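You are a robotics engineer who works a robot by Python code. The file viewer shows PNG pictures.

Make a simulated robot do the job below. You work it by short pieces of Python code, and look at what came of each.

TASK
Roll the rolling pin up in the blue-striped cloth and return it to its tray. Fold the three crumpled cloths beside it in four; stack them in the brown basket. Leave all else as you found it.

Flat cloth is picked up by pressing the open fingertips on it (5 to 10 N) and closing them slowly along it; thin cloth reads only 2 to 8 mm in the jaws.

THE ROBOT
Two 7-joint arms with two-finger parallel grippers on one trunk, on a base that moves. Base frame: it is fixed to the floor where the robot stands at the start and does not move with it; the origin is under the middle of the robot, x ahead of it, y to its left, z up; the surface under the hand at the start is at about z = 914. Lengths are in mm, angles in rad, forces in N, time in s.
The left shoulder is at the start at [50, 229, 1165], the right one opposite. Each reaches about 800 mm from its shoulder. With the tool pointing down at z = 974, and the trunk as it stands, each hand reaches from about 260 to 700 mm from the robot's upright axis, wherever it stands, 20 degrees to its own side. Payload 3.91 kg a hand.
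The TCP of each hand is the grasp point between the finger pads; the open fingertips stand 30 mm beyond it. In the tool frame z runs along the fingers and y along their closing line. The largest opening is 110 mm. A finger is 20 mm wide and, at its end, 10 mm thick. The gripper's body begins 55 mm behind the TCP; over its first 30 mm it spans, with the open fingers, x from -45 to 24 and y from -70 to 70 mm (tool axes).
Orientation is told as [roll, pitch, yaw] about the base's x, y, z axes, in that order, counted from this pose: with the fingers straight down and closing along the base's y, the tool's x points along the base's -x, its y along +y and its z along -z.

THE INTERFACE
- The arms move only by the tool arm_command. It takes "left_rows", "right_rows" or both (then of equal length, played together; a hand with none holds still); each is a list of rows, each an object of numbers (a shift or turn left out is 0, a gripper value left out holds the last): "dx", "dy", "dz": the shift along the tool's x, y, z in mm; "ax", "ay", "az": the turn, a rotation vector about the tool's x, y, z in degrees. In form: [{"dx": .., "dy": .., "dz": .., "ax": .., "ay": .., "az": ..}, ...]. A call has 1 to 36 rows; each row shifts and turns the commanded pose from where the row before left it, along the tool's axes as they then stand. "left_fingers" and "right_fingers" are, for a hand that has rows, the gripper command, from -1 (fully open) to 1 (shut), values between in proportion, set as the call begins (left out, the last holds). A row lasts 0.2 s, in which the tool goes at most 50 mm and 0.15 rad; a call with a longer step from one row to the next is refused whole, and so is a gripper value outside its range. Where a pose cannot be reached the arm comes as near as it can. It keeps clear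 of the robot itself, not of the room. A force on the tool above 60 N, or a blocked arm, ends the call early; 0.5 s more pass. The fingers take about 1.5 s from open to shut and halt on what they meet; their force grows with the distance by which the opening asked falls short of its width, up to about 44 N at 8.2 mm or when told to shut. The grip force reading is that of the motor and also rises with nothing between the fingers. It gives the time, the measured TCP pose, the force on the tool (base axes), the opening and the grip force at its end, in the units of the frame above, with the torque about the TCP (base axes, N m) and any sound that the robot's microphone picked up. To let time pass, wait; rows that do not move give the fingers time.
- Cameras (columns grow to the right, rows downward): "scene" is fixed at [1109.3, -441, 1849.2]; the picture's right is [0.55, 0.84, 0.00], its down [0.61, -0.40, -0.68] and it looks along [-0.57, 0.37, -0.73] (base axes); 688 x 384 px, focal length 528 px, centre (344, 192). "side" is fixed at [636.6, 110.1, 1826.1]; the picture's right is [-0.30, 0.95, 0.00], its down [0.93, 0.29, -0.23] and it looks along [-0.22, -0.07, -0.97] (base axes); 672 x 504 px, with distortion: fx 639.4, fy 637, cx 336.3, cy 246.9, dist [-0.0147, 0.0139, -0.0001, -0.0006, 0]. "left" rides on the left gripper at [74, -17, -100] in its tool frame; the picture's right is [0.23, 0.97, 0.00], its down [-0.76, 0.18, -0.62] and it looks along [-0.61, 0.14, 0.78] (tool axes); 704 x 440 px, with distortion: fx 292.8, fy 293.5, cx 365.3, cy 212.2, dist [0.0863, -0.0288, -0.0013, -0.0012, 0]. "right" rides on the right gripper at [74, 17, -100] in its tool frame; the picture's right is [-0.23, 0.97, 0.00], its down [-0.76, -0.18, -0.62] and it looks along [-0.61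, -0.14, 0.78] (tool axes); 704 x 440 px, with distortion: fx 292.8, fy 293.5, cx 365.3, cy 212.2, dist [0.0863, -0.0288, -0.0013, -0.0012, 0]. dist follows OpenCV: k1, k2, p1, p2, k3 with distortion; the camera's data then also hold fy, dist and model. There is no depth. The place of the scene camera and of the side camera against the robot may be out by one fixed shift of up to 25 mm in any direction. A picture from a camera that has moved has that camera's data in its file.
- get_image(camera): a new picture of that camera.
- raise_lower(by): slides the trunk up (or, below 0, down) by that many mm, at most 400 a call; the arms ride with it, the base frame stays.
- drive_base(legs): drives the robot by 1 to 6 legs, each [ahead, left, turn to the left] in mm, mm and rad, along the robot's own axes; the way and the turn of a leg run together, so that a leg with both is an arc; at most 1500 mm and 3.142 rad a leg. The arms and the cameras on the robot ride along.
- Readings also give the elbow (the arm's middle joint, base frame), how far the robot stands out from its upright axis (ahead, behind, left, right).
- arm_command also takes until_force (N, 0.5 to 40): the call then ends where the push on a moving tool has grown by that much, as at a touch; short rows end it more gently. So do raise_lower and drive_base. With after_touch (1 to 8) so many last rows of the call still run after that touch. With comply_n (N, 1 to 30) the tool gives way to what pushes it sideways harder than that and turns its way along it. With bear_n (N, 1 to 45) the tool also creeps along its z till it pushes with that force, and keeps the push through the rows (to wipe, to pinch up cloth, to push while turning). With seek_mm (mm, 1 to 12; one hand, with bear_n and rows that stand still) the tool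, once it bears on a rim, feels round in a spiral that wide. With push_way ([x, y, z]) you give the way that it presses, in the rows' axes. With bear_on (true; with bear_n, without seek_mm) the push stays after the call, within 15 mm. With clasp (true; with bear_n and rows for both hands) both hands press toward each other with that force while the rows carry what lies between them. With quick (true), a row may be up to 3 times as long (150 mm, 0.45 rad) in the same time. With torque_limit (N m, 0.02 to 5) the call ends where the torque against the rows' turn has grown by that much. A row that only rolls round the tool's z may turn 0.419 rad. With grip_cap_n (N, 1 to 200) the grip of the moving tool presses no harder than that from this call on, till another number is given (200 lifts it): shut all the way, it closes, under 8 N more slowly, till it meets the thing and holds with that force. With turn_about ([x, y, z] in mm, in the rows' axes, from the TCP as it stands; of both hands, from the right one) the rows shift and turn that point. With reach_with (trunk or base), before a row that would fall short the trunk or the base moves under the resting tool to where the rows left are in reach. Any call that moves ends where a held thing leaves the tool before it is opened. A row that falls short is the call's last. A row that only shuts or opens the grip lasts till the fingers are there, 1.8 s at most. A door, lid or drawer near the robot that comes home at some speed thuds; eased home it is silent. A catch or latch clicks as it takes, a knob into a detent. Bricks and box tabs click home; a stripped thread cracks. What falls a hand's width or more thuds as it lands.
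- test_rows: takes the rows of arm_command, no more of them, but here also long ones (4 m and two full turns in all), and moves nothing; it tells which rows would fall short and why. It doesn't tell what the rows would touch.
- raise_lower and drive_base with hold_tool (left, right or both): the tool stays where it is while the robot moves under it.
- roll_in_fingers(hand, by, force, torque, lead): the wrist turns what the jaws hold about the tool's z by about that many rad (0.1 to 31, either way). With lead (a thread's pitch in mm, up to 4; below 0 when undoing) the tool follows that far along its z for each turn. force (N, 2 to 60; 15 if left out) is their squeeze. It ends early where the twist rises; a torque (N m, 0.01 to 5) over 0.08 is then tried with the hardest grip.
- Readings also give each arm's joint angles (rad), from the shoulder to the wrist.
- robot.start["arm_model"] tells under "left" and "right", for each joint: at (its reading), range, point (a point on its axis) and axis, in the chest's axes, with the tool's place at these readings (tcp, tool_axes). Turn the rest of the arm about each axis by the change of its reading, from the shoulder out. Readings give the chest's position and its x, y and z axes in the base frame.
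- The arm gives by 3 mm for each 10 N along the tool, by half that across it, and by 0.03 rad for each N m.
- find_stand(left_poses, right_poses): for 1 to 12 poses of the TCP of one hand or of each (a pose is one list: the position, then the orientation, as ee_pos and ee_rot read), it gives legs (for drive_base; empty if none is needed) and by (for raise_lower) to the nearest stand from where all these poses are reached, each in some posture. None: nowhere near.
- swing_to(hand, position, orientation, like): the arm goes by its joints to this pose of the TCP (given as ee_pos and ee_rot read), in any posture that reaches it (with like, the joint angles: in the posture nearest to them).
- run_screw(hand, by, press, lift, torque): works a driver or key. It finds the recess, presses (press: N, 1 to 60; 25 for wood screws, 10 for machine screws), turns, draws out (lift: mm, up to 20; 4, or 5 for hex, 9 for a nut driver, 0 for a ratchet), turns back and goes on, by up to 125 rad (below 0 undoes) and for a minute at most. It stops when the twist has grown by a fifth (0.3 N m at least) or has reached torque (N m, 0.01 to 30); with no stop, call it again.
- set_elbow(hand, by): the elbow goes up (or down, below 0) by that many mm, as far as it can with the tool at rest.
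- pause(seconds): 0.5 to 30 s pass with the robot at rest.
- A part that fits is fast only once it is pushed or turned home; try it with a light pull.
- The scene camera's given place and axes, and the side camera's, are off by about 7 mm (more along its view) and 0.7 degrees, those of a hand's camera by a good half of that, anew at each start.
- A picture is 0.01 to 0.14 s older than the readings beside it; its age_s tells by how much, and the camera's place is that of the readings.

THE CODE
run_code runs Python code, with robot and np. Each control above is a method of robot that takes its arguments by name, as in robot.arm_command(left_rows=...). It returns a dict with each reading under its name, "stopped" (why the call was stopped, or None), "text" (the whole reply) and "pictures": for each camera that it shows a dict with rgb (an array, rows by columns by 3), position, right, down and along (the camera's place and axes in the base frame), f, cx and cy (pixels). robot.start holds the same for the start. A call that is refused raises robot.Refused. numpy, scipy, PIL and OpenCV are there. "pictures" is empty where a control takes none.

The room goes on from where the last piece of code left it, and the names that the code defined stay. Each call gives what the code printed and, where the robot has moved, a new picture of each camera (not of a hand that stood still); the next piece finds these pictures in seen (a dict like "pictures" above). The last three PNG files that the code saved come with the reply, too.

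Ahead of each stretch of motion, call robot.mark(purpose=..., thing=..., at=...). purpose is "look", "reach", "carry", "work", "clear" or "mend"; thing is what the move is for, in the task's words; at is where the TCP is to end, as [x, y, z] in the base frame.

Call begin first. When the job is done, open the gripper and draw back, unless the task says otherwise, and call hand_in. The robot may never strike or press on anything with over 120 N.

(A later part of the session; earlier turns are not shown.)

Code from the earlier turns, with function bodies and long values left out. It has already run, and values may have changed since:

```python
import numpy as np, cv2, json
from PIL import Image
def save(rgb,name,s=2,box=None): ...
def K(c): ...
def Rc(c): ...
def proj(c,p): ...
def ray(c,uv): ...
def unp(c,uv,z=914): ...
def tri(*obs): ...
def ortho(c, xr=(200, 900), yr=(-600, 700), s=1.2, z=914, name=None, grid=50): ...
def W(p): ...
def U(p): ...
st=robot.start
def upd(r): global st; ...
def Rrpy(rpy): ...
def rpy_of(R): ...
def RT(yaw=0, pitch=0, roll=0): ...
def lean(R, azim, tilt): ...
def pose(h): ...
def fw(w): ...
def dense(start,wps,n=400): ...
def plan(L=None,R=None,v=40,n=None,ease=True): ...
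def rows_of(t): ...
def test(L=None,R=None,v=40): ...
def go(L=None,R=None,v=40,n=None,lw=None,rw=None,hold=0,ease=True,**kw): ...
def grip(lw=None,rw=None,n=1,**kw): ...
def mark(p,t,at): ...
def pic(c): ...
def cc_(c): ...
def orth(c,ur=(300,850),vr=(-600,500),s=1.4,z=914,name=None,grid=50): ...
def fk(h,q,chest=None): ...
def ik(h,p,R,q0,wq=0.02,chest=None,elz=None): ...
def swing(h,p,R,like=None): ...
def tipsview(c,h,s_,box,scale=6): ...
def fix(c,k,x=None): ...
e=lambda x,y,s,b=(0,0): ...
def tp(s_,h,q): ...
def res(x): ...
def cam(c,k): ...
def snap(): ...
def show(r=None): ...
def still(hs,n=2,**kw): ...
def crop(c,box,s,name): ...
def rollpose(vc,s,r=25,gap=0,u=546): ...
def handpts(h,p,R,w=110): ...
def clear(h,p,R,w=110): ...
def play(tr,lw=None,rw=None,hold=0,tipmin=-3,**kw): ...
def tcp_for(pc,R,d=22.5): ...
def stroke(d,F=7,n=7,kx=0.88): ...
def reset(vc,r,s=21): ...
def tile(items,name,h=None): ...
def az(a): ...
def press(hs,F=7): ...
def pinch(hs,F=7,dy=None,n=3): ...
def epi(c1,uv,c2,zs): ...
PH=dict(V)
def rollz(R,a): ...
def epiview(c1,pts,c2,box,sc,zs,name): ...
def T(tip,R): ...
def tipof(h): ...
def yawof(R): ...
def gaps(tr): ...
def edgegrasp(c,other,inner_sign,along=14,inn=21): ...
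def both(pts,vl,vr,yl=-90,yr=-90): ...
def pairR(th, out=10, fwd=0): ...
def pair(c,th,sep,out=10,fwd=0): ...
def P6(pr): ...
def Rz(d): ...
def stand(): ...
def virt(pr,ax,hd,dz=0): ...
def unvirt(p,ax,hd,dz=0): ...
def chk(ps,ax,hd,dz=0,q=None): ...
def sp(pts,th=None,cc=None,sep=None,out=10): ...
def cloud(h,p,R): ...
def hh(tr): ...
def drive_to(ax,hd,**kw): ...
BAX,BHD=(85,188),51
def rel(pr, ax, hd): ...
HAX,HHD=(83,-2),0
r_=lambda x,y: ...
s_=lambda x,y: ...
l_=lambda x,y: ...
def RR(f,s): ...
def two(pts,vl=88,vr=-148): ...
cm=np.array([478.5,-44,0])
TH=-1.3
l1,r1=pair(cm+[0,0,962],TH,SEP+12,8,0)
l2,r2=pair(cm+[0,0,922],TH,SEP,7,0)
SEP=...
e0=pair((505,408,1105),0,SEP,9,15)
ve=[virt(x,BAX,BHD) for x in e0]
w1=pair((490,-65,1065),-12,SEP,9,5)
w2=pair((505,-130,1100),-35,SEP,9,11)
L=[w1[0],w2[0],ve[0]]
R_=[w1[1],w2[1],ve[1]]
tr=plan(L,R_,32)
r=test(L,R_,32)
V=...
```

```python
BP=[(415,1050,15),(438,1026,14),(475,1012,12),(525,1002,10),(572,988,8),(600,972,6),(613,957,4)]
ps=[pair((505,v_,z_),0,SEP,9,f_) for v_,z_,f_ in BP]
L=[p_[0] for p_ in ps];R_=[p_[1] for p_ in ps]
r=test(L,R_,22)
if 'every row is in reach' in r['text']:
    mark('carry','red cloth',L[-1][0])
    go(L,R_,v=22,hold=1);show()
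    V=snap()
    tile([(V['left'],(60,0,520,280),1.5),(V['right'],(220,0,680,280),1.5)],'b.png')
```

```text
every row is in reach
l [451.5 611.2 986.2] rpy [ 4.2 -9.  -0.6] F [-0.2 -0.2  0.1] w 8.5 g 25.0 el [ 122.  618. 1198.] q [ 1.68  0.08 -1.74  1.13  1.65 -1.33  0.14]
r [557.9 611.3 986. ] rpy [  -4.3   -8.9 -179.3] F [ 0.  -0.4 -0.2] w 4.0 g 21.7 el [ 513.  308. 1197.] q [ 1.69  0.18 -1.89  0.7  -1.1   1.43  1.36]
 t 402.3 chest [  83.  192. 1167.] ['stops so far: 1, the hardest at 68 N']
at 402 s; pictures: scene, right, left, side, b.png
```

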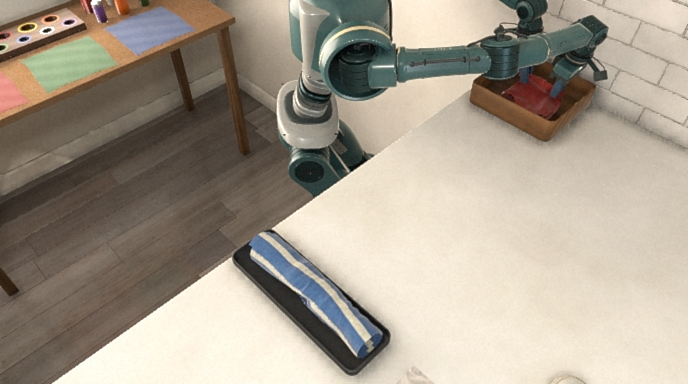

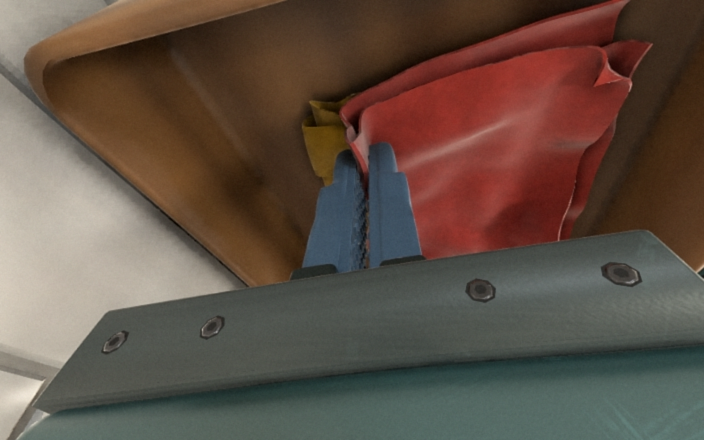

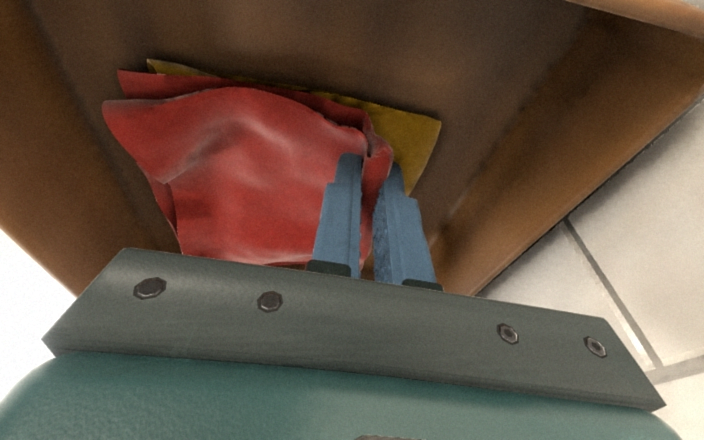

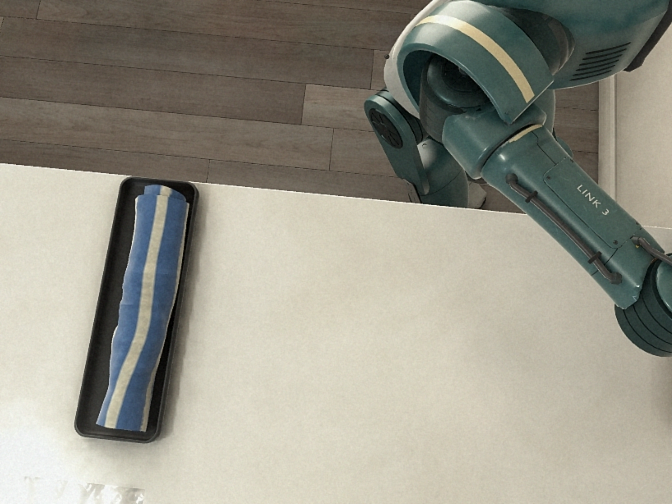

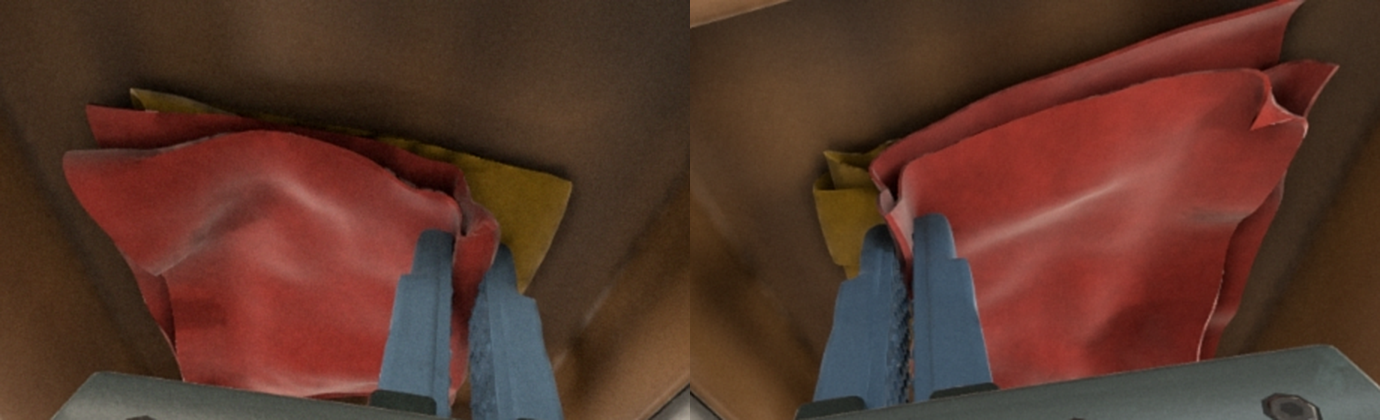

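```python
ps=[pair((505,606,995),0,SEP+4,9,4),pair((505,575,1030),0,SEP+16,9,6)]
mark('clear','red cloth',ps[-1][0][0])
grip(lw=64,rw=64)
go([p_[0] for p_ in ps],[p_[1] for p_ in ps],v=30);show()
V=snap()
a_=ortho(V['left'],(380,640),(450,710),2.6,942,grid=20);b_=ortho(V['right'],(380,640),(450,710),2.6,942,grid=20)
Image.fromarray(np.clip(np.hstack([a_,b_])*1.2,0,255).astype(np.uint8)).save('a.png')
tile([(V['left'],(180,0,540,280),1.9),(V['right'],(200,0,560,280),1.9)],'b.png')
```

```text
l [ 443.1  571.5 1060.1] rpy [ 6.1 -9.1 -0.9] F [-0.2  0.   0.2] w 63.8 g 0.1 el [ 118.  611. 1244.] q [ 1.83  0.07 -1.69  1.25  1.71 -1.44  0.26]
r [ 566.8  571.8 1059.8] rpy [  -6.3   -8.9 -179. ] F [0.  0.2 0. ] w 63.7 g 0.1 el [ 546.  255. 1241.] q [ 1.85  0.37 -1.86  0.97 -1.09  1.48  1.45]
 t 405.3 chest [  83.  192. 1166.] ['stops so far: 1, the hardest at 68 N']
at 405 s; pictures: scene, right, left, side, a.png, b.png
```

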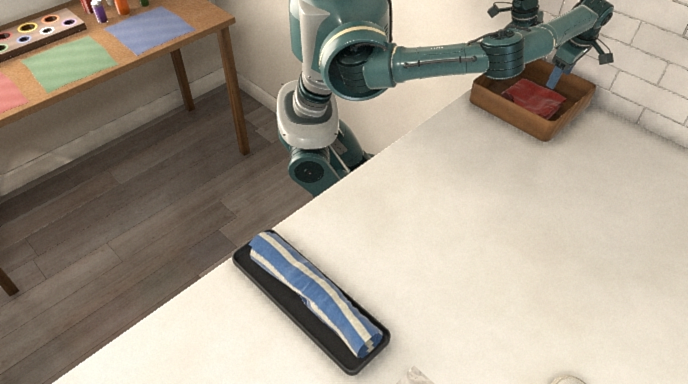

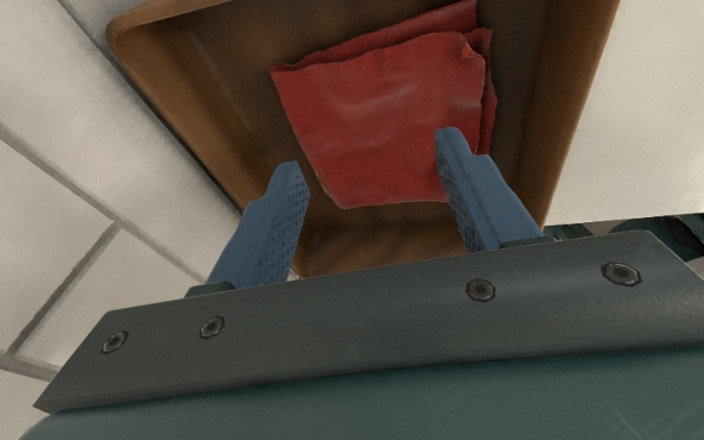

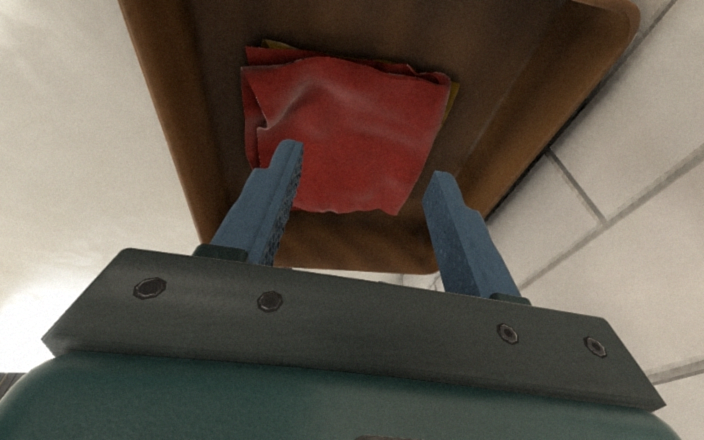

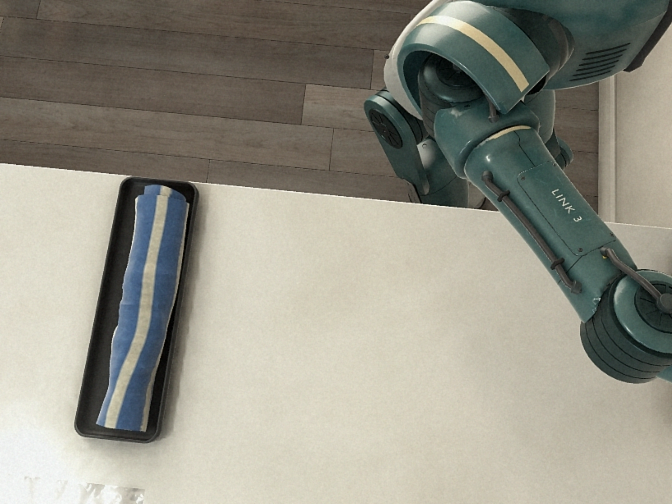

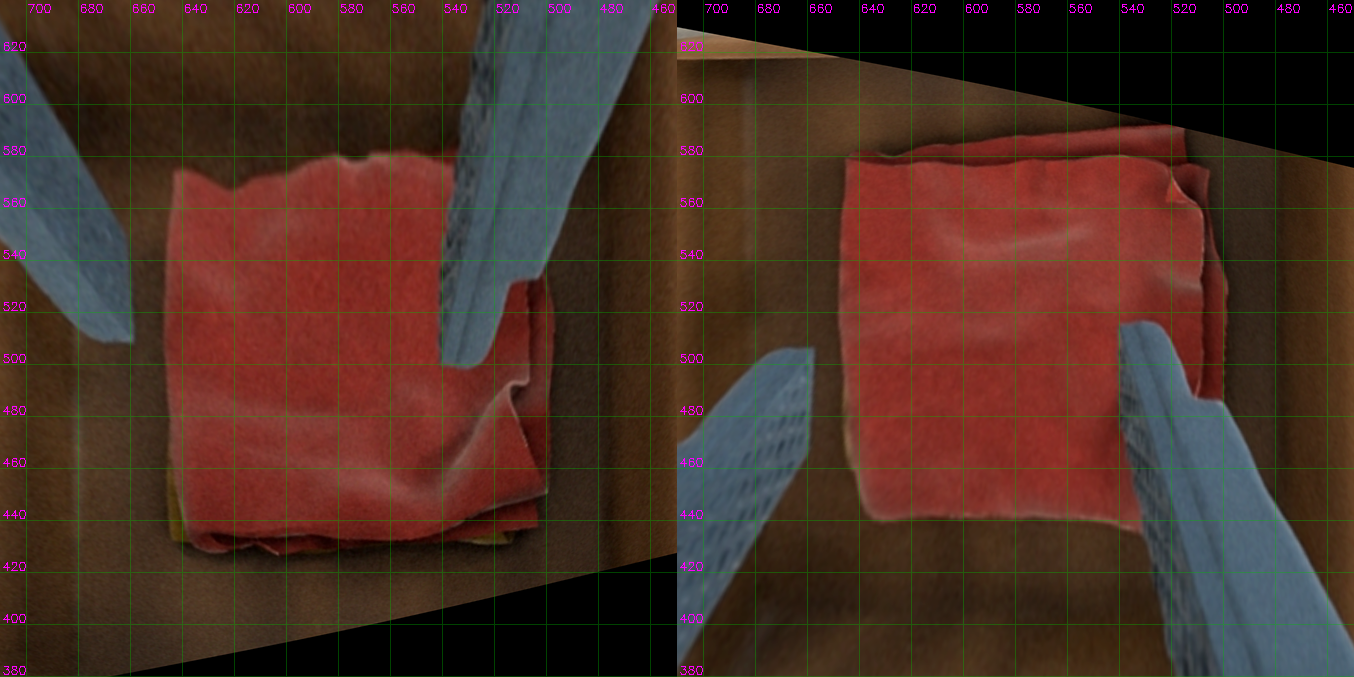

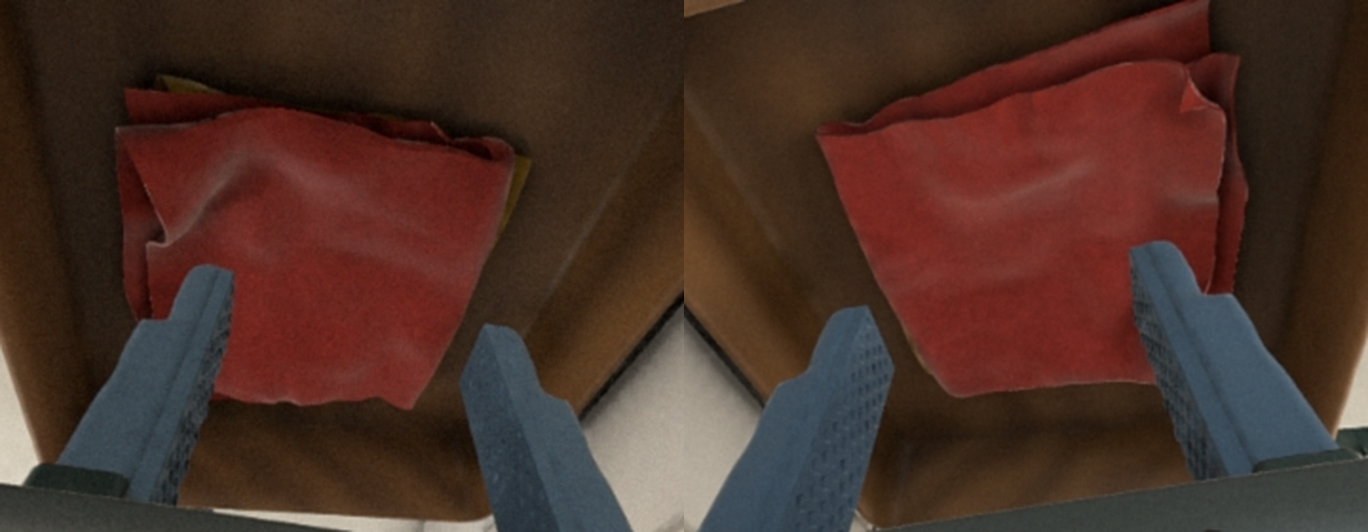

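```python
from PIL import Image
print(robot.start.keys())
for k,p in robot.start['pictures'].items():
    print(k,p['rgb'].shape)
P0=robot.start['pictures']
Image.fromarray(P0['scene']['rgb']).resize((1376,768),Image.LANCZOS).save('s0.png')
Image.fromarray(P0['side']['rgb']).resize((1344,1008),Image.LANCZOS).save('s1.png')
a=np.vstack([P0['left']['rgb'],P0['right']['rgb']])
Image.fromarray(a).resize((1056,1320),Image.LANCZOS).save('s2.png')
print(robot.start.get('text','')[:3000])
```

```text
dict_keys(['stopped', 'text', 'time_s', 'left_ee_pos', 'left_ee_rot', 'left_force', 'left_ft_torque', 'left_width', 'left_finger_force', 'left_joint angles', 'left_elbow', 'right_ee_pos', 'right_ee_rot', 'right_force', 'right_ft_torque', 'right_width', 'right_finger_force', 'right_joint angles', 'right_elbow', 'trunk travel left (down, up)', 'robot x, y, heading', 'stands out', 'chest position', 'chest axes', 'pictures', 'arm_model'])
scene (384, 688, 3)
right (440, 704, 3)
left (440, 704, 3)
side (504, 672, 3)
time_s: 0.0
left_ee_pos: [456.7, 361.5, 1087.4]
left_ee_rot: [-0.003, 0.005, -0.005]
left_force: [0.0, 0.0, 0.0]
left_ft_torque: [0.0, 0.0, 0.0]
left_width: 110.0
left_finger_force: 0.0
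left_joint angles: [-0.588, 2.26, 0.529, 1.651, 2.129, -1.375, 0.394]
left_elbow: [178.0, 462.1, 1325.9]
right_ee_pos: [462.2, -14.8, 1146.8]
right_ee_rot: [0.007, -0.007, 0.0]
right_force: [0.0, 0.0, 0.0]
right_ft_torque: [0.0, 0.0, 0.0]
right_width: 110.0
right_finger_force: 0.1
right_joint angles: [2.004, 0.237, -1.623, 1.395, -1.168, 1.682, -1.97]
right_elbow: [328.0, -281.9, 1292.9]
trunk travel left (down, up): [-385.0, 118.0]
robot x, y, heading: [-0.2, 2.2, 0.001]
stands out: [500.0, 300.0, 540.0, 340.0]
chest position: [-0.1, -0.0, 1165.0]
chest axes: [[1.0, 0.0, 0.0], [0.0, 1.0, 0.0], [0.0, 0.0, 1.0]]
at 405 s; pictures: s0.png, s1.png, s2.png
```

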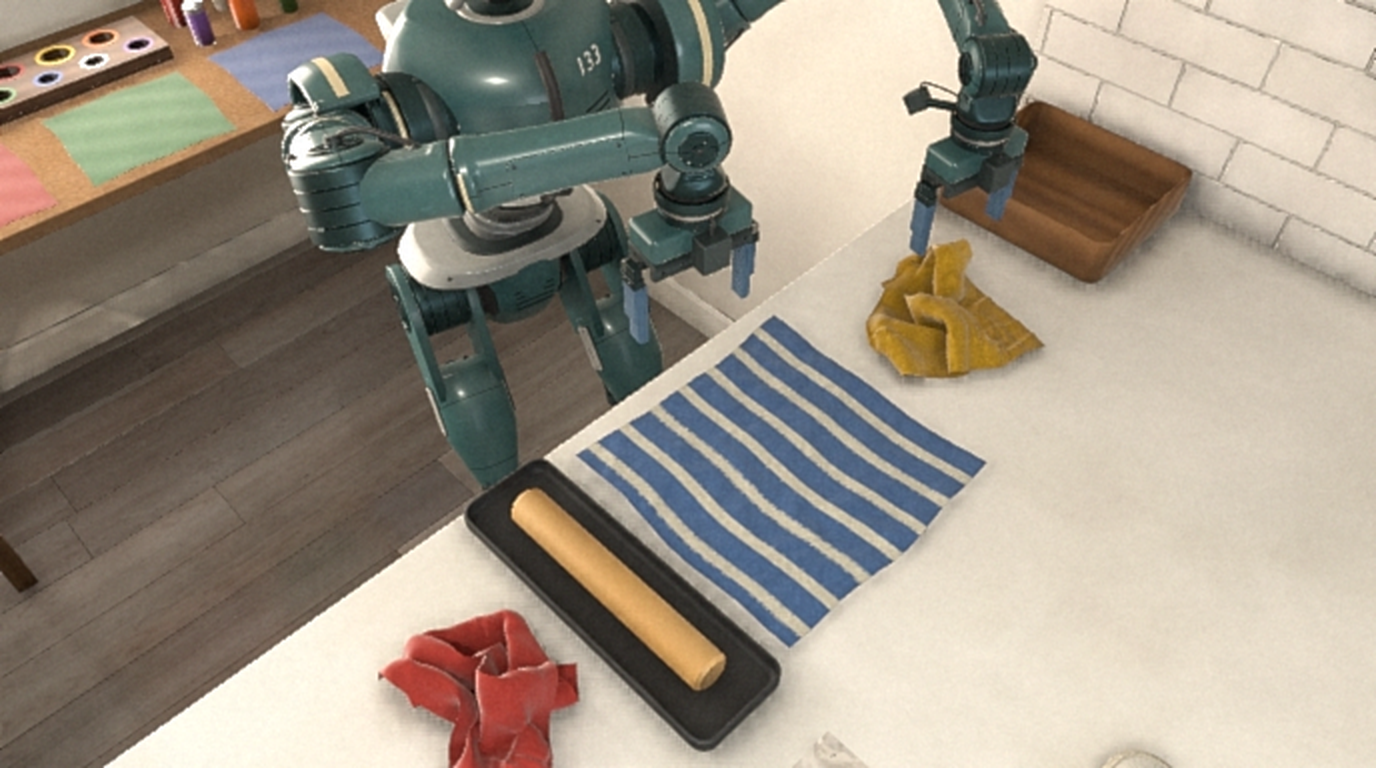

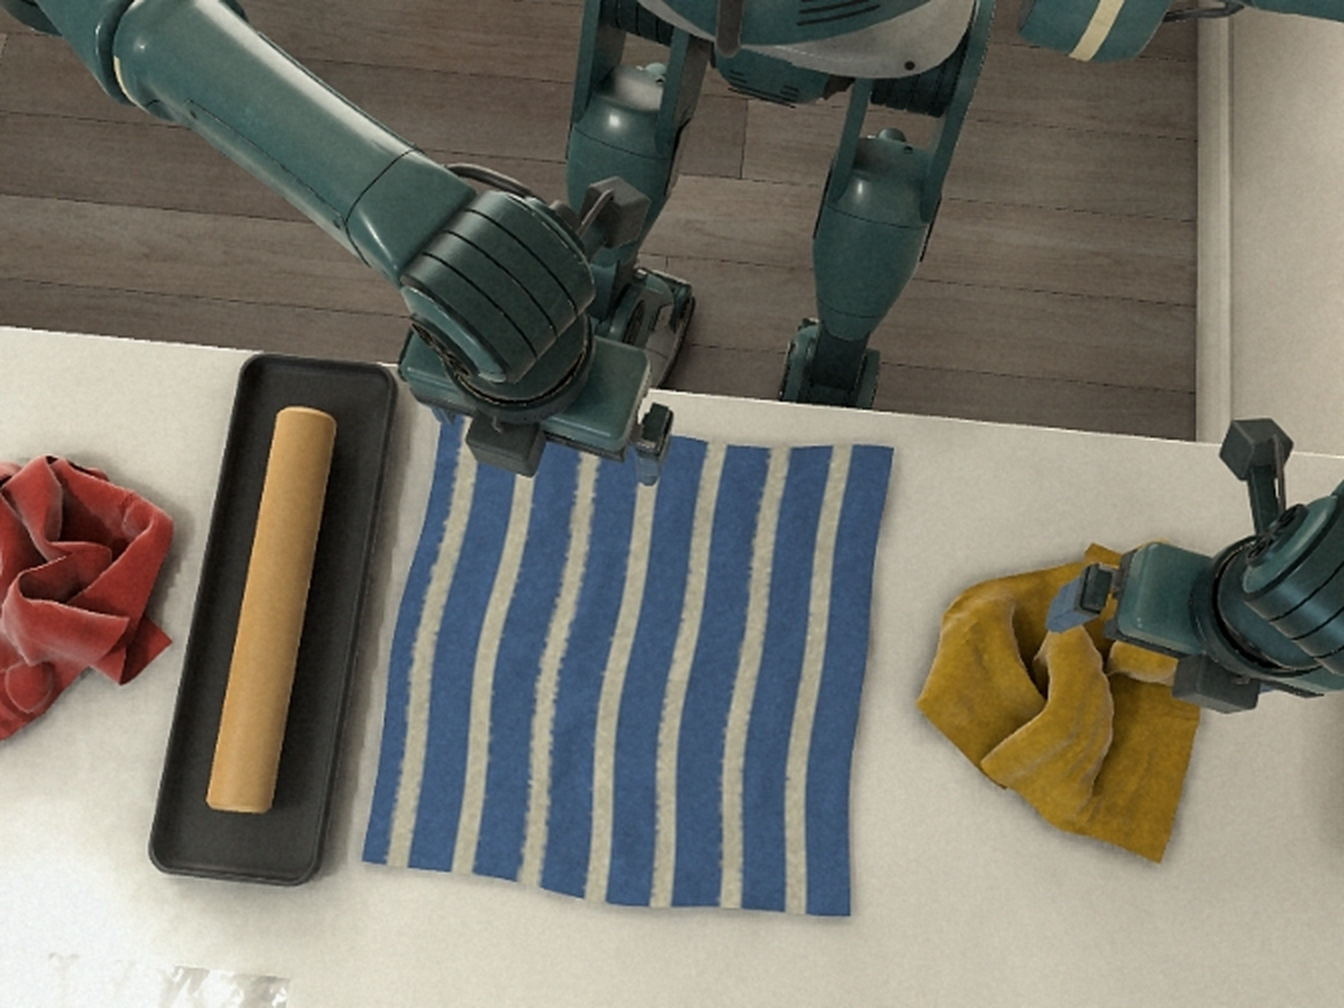

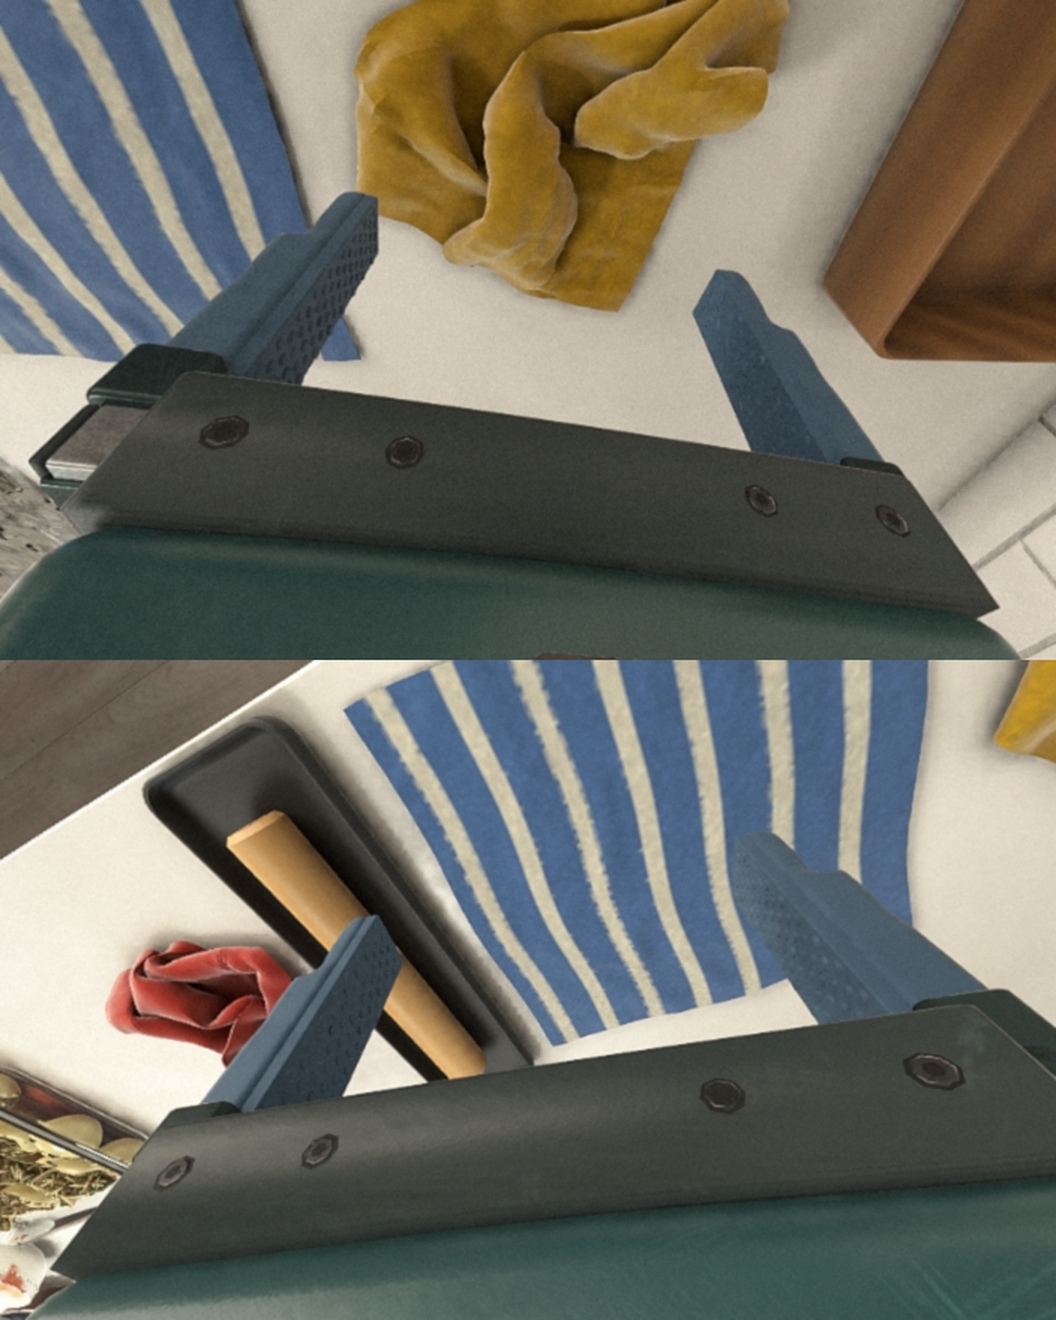

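```python
import inspect
ims=[]
for nm in ['P1','P2','P3','PH','V0','V2','V']:
    d=globals()[nm]
    row=[]
    for k in ['left','right']:
        im=d[k].get('rgb') if k in d else None
        if im is None: im=np.zeros((440,704,3),np.uint8)
        im=cv2.resize(im,(352,220)); im=im.copy(); cv2.putText(im,nm+' '+k,(5,20),0,0.6,(255,0,0),2)
        row.append(im)
    ims.append(np.hstack(row))
while len(ims)%2: ims.append(np.zeros_like(ims[0]))
big=np.vstack([np.hstack(ims[i:i+2]) for i in range(0,len(ims),2)])
Image.fromarray(big).save('a.png')
```

```text
at 405 s; pictures: a.png
```

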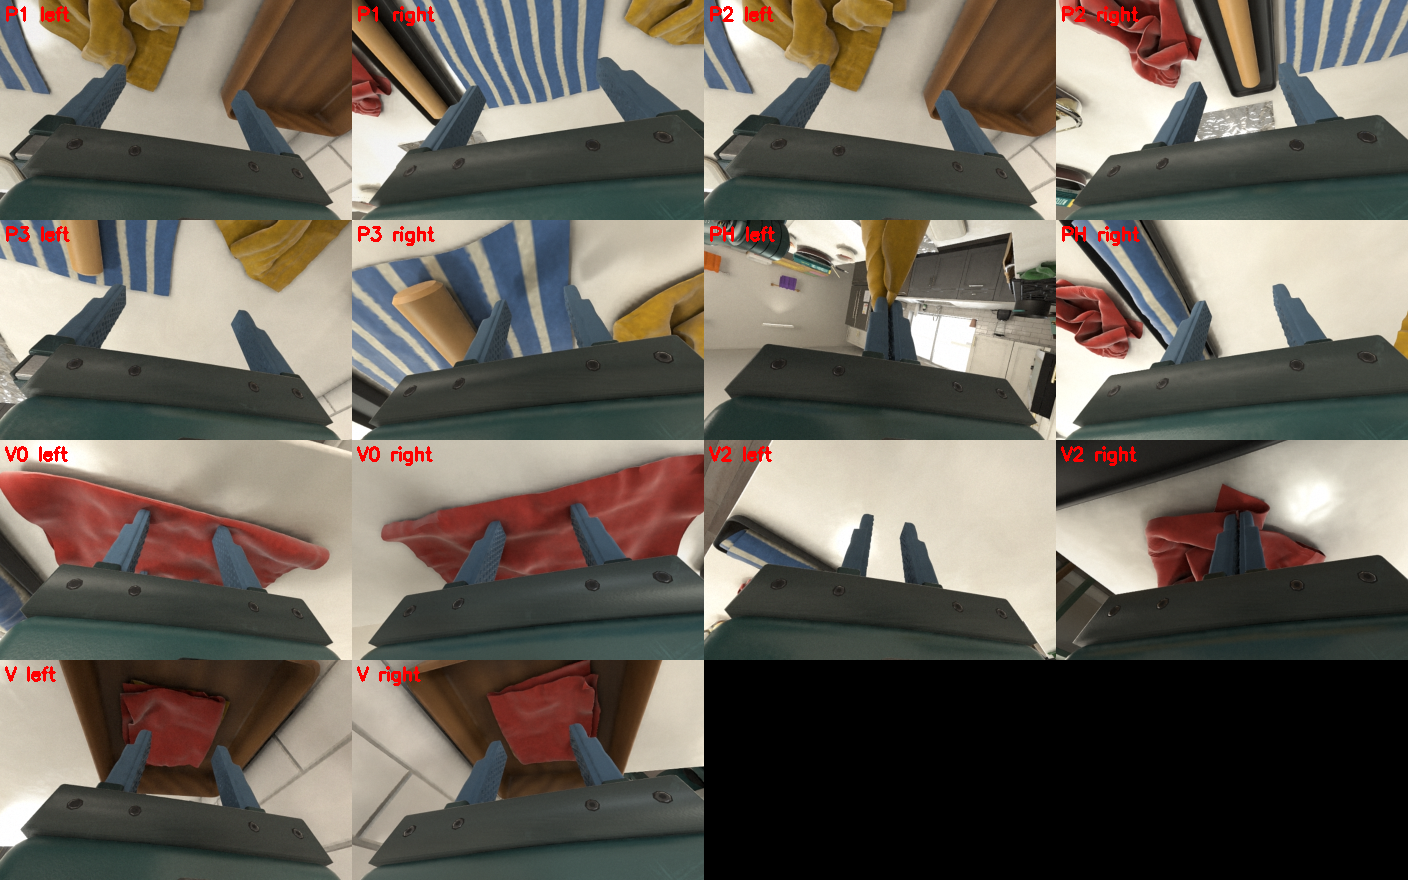

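```python
im=PH['left']['rgb'][::-1,::-1]
Image.fromarray(im).resize((1760,1100),Image.LANCZOS).save('a.png')
print({k:(np.round(v,3) if k!='rgb' else None) for k,v in PH['left'].items() if k in('position','right','down','along')})
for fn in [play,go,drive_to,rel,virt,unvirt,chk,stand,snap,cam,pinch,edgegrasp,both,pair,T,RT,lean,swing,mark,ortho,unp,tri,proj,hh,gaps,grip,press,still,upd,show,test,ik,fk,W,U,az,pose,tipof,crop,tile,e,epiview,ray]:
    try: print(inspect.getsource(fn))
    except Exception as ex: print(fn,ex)
```

```text
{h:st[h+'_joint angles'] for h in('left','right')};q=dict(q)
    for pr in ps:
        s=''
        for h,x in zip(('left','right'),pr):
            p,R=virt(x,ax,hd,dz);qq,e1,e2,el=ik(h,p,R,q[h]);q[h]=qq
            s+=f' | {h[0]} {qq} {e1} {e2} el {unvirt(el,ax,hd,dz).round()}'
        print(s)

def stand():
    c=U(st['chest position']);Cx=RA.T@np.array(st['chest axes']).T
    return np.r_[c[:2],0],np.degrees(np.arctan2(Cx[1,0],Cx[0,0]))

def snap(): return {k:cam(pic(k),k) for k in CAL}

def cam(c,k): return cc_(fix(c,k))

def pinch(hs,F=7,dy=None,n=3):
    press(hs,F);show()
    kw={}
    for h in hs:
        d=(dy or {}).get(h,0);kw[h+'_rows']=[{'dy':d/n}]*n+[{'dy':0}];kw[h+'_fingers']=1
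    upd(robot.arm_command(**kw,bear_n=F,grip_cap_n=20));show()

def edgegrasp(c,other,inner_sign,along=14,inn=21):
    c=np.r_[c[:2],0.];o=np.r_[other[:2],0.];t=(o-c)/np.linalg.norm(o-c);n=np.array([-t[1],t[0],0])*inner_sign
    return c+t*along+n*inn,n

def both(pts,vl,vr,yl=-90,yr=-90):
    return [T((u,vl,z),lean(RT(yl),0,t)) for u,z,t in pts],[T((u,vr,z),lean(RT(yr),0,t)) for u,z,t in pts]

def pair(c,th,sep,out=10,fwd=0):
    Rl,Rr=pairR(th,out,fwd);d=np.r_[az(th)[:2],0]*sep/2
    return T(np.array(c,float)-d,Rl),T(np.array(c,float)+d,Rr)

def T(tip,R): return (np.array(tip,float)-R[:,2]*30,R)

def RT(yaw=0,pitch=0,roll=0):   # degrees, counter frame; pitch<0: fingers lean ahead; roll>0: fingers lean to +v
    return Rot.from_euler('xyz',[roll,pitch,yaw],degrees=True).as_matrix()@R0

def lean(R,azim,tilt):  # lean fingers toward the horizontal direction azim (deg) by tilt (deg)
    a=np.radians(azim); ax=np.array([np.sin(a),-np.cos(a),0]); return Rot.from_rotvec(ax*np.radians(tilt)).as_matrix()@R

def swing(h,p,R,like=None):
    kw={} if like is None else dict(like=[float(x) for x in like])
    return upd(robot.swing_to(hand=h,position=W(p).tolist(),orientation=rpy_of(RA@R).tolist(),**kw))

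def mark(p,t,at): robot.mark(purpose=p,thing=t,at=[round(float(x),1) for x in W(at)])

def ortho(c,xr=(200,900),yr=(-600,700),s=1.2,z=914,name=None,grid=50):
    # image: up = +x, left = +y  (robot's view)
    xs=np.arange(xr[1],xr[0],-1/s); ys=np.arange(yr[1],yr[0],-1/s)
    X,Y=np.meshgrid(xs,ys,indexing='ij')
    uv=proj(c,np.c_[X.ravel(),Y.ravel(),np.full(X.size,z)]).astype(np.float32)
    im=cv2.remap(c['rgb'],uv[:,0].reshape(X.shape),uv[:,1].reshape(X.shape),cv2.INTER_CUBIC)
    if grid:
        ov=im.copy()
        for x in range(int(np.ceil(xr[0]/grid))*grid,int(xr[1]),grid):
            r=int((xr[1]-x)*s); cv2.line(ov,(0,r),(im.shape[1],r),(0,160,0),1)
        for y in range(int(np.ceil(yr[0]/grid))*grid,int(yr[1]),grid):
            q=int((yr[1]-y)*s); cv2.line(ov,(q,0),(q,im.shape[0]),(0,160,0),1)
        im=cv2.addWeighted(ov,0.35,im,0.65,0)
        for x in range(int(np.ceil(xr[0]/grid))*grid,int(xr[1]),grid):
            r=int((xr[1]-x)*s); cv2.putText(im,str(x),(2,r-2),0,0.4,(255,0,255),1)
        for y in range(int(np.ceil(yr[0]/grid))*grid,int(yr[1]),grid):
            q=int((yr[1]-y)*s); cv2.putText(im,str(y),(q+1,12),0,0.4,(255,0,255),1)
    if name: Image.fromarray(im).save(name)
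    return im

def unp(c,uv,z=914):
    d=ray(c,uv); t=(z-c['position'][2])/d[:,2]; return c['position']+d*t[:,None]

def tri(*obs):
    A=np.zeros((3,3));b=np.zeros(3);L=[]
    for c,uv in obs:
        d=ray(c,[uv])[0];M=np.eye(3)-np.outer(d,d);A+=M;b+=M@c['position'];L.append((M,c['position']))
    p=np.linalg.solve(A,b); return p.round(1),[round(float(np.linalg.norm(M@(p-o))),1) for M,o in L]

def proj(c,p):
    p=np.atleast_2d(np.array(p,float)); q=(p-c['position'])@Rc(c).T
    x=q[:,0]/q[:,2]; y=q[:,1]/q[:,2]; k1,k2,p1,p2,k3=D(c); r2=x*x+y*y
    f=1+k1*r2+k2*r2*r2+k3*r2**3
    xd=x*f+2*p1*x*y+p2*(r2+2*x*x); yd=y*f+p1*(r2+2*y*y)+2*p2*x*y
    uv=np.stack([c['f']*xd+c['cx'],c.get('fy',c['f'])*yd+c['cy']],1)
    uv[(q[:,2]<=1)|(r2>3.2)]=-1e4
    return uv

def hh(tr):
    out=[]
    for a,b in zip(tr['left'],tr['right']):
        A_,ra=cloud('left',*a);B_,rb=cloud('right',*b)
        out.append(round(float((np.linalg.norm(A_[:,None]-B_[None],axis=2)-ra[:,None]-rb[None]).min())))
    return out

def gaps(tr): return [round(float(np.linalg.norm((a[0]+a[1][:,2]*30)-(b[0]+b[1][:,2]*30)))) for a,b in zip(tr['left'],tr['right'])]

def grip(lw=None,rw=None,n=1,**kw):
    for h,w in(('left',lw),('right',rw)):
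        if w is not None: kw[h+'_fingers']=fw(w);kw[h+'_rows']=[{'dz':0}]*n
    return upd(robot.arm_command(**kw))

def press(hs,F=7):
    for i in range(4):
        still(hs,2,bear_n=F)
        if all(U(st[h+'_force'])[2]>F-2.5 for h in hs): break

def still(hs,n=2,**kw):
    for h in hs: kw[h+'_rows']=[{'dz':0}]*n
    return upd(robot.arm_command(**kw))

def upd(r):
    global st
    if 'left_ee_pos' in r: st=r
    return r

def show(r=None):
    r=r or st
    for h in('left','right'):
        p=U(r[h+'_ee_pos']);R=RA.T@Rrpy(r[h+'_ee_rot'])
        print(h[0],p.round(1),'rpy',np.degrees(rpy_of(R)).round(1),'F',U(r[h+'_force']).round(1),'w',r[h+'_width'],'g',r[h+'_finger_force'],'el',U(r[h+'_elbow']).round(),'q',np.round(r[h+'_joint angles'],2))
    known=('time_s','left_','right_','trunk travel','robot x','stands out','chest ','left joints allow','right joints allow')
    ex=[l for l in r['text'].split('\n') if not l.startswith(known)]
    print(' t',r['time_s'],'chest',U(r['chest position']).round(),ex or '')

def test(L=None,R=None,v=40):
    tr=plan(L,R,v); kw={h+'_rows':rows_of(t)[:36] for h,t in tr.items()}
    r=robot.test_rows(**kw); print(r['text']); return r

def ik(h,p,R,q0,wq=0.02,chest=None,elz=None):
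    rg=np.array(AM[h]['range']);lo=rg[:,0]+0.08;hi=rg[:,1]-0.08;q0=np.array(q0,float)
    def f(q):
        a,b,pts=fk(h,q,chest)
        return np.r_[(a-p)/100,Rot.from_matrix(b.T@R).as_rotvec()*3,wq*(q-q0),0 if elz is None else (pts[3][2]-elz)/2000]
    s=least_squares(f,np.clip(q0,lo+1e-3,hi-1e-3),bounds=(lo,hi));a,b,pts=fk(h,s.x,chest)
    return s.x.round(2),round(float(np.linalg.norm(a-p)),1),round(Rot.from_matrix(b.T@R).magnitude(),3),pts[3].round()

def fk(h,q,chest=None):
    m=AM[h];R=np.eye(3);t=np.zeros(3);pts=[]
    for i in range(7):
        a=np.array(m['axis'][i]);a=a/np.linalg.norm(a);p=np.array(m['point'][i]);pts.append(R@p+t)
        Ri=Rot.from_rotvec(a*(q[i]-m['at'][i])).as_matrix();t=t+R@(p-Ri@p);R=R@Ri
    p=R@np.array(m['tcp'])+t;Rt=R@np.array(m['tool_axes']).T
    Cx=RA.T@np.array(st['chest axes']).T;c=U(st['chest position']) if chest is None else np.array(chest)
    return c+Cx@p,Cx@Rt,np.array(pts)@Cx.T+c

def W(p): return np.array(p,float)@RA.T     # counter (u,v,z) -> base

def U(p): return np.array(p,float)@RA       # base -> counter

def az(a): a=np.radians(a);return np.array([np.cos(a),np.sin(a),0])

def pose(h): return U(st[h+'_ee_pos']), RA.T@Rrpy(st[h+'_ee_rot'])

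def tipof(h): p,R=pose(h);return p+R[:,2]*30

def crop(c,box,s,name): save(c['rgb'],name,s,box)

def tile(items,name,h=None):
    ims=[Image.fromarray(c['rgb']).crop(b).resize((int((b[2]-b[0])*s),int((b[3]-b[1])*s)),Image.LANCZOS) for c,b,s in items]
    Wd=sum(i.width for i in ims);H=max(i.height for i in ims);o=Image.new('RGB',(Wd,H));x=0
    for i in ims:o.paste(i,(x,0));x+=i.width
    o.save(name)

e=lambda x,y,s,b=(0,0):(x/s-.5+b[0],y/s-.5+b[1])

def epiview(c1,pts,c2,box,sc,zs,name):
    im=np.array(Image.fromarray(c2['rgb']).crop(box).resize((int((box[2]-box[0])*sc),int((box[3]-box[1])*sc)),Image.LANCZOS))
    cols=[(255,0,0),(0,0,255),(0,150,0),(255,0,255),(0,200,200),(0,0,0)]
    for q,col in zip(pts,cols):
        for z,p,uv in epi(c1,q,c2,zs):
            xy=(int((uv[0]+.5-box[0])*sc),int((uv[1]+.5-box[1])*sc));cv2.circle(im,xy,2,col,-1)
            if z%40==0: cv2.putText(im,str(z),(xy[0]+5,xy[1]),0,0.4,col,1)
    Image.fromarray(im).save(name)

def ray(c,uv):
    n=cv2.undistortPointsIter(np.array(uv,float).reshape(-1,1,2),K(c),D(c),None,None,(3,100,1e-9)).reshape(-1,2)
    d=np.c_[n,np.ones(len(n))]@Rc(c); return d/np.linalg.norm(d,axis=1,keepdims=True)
at 405 s; pictures: a.png
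```

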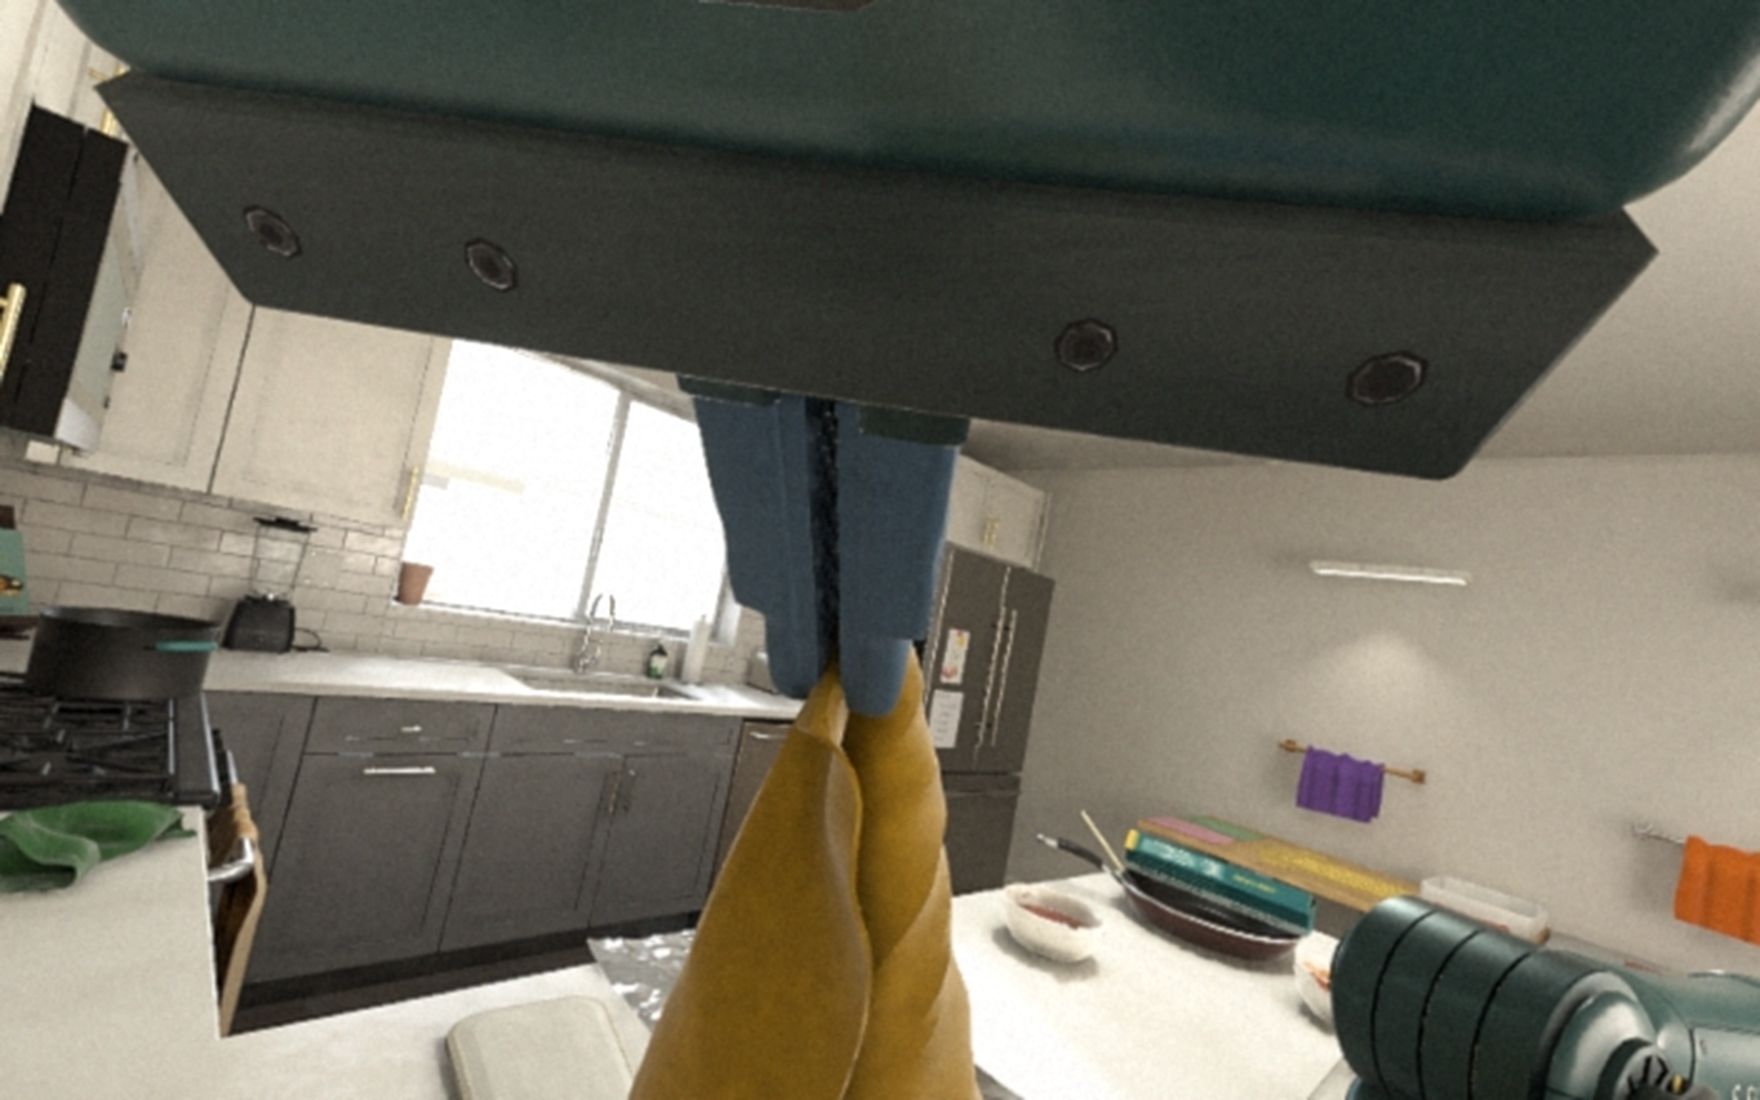

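```python
c=PH['left'];print(c['position'].round())
def fl(x,y,s=2.5): return (703-(x/s-.5),439-(y/s-.5))
for nm,(x,y),z in [('inner corner',(220,1036),914),('far edge',(590,965),914),('far edge2',(955,898),914),('far edge3',(1095,875),914),('bowl',(1060,955),914),('pan',(1220,955),914),('edge right',(1330,935),914),
   ('stove corner',(205,808),914),('green r',(195,835),914),('green near',(60,890),914),('green far',(130,803),935),('far counter front',(480,700),914),('far counter front2',(800,722),914),('toe',(240,1010),0),('toe2',(600,945),0),('fridge floor',(1000,890),0),('handle',(245,870),800)]:
    print(nm,unp(c,[fl(x,y)],z).round())
show(); print(st['stands out'],st['trunk travel left (down, up)'])
```

```text
[ 451.  191. 1366.]
inner corner [[1264.   74.  914.]]
far edge [[1255. -248.  914.]]
far edge2 [[1247. -905.  914.]]
far edge3 [[ 1243. -1372.   914.]]
bowl [[1046. -911.  914.]]
pan [[  944. -1243.   914.]]
edge right [[  899. -1662.   914.]]
stove corner [[1875.   70.  914.]]
green r [[1763.   83.  914.]]
green near [[1614.  194.  914.]]
green far [[1843.  151.  935.]]
far counter front [[2753. -541.  914.]]
far counter front2 [[ 2630. -1655.   914.]]
toe [[3016. -209.    0.]]
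toe2 [[ 2998. -1222.     0.]]
fridge floor [[ 2858. -3520.     0.]]
handle [[1923.    0.  800.]]
l [ 443.1  571.5 1060.1] rpy [ 6.1 -9.1 -0.9] F [-0.2  0.   0.2] w 63.8 g 0.1 el [ 118.  611. 1244.] q [ 1.83  0.07 -1.69  1.25  1.71 -1.44  0.26]
r [ 566.8  571.8 1059.8] rpy [  -6.3   -8.9 -179. ] F [0.  0.2 0. ] w 63.7 g 0.1 el [ 546.  255. 1241.] q [ 1.85  0.37 -1.86  0.97 -1.09  1.48  1.45]
 t 405.3 chest [  83.  192. 1166.] ['stops so far: 1, the hardest at 68 N']
[660.0, 300.0, 300.0, 400.0] [-386.0, 117.0]
at 405 s; pictures: none, as the robot has not moved
```

```python
c0,h0=stand()
TL=T((83+470,215,1215),lean(RT(10),10,45)); TR=T((83+440,-235,1170),lean(RT(-40),-40,35))
Lw=[rel(TL,HAX,HHD)]; Rw=[rel(TR,HAX,HHD)]
def yawpath(h,tipend,Rend,yaws,leans,ax=None,hd=None):
    pass
# right hand: relative yaw -231 -> -40 through -135
mid=rel(T((83+500,-140,1120),lean(RT(-135),-40,17)),HAX,HHD)
midL=rel(T((83+490,130,1140),lean(RT(-20),10,22)),HAX,HHD)
Lw=[midL]+Lw; Rw=[mid]+Rw
print([x[0].round() for x in Lw+Rw])
tr=plan(Lw,Rw,40);print(len(tr['left']),hh(tr))
q={h:st[h+'_joint angles'] for h in('left','right')}
for i in range(0,len(tr['left']),3):
    s=''
    for h in('left','right'):
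        qq,e1,e2,el=ik(h,*tr[h][i],q[h]);q[h]=qq;s+=f' | {qq} {e1} {e2} {el} {tr[h][i][0].round()}'
    print(s)
test(Lw,Rw);
```

```text
[array([ 278.,  648., 1168.]), array([ 194.,  677., 1236.]), array([ 492.,  497., 1149.]), array([ 522.,  389., 1195.])]
32 [52, 52, 51, 49, 46, 44, 40, 35, 30, 32, 40, 49, 55, 58, 67, 82, 99, 102, 102, 103, 106, 113, 122, 134, 146, 159, 171, 184, 200, 217, 231, 235]
 | [ 1.83  0.07 -1.69  1.25  1.71 -1.43  0.27] 0.0 0.0 [ 118.  611. 1244.] [ 443.  572. 1060.] | [ 1.85  0.37 -1.86  0.97 -1.09  1.48  1.45] 0.0 0.0 [ 545.  255. 1241.] [ 567.  572. 1060.]
 | [ 1.88  0.18 -1.69  1.39  1.7  -1.44  0.37] 0.0 0.0 [  89.  626. 1258.] [ 414.  586. 1078.] | [ 1.89  0.36 -1.85  1.04 -1.12  1.53  1.29] 0.0 0.0 [ 542.  254. 1254.] [ 549.  563. 1075.]
 | [ 1.94  0.31 -1.69  1.53  1.7  -1.47  0.5 ] 0.0 0.0 [  50.  641. 1274.] [ 376.  604. 1102.] | [ 1.95  0.36 -1.85  1.16 -1.17  1.59  1.07] 0.0 0.0 [ 538.  249. 1271.] [ 527.  550. 1096.]
 | [ 2.    0.42 -1.69  1.63  1.69 -1.5   0.6 ] 0.0 0.0 [  14.  648. 1286.] [ 341.  621. 1124.] | [ 2.01  0.38 -1.84  1.29 -1.23  1.63  0.84] 0.0 0.0 [ 536.  241. 1287.] [ 510.  535. 1114.]
 | [ 2.06  0.51 -1.69  1.71  1.69 -1.54  0.7 ] 0.0 0.0 [ -16.  651. 1295.] [ 310.  635. 1145.] | [ 2.07  0.41 -1.82  1.43 -1.29  1.65  0.6 ] 0.0 0.0 [ 536.  228. 1301.] [ 498.  519. 1131.]
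 | [ 2.11  0.58 -1.69  1.77  1.68 -1.57  0.79] 0.0 0.0 [ -41.  651. 1303.] [ 284.  646. 1163.] | [ 2.12  0.46 -1.8   1.57 -1.35  1.66  0.35] 0.0 0.0 [ 540.  210. 1311.] [ 493.  501. 1145.]
 | [ 2.16  0.66 -1.68  1.84  1.65 -1.58  0.89] 0.0 0.0 [ -70.  650. 1306.] [ 261.  655. 1180.] | [ 2.15  0.48 -1.79  1.64 -1.38  1.71  0.05] 0.0 0.0 [ 541.  198. 1318.] [ 493.  483. 1158.]
 | [ 2.2   0.74 -1.67  1.92  1.6  -1.57  0.99] 0.0 0.0 [ -97.  649. 1306.] [ 240.  662. 1196.] | [ 2.19  0.52 -1.79  1.72 -1.41  1.77 -0.27] 0.0 0.0 [ 543.  186. 1324.] [ 495.  462. 1169.]
 | [ 2.23  0.81 -1.66  1.99  1.55 -1.57  1.09] 0.0 0.0 [-120.  646. 1305.] [ 222.  669. 1211.] | [ 2.23  0.57 -1.78  1.81 -1.45  1.81 -0.58] 0.0 0.0 [ 546.  167. 1329.] [ 499.  440. 1179.]
 | [ 2.26  0.87 -1.65  2.05  1.5  -1.58  1.2 ] 0.0 0.0 [-138.  643. 1302.] [ 206.  674. 1224.] | [ 2.26  0.65 -1.77  1.92 -1.49  1.83 -0.92] 0.0 0.0 [ 553.  141. 1328.] [ 507.  416. 1188.]
 | [ 2.29  0.9  -1.65  2.09  1.44 -1.6   1.31] 0.0 0.0 [-150.  640. 1301.] [ 195.  676. 1235.] | [ 2.3   0.75 -1.77  2.02 -1.55  1.83 -1.26] 0.0 0.0 [ 561.  111. 1322.] [ 520.  392. 1194.]
every row is in reach
at 405 s; pictures: scene, side
```

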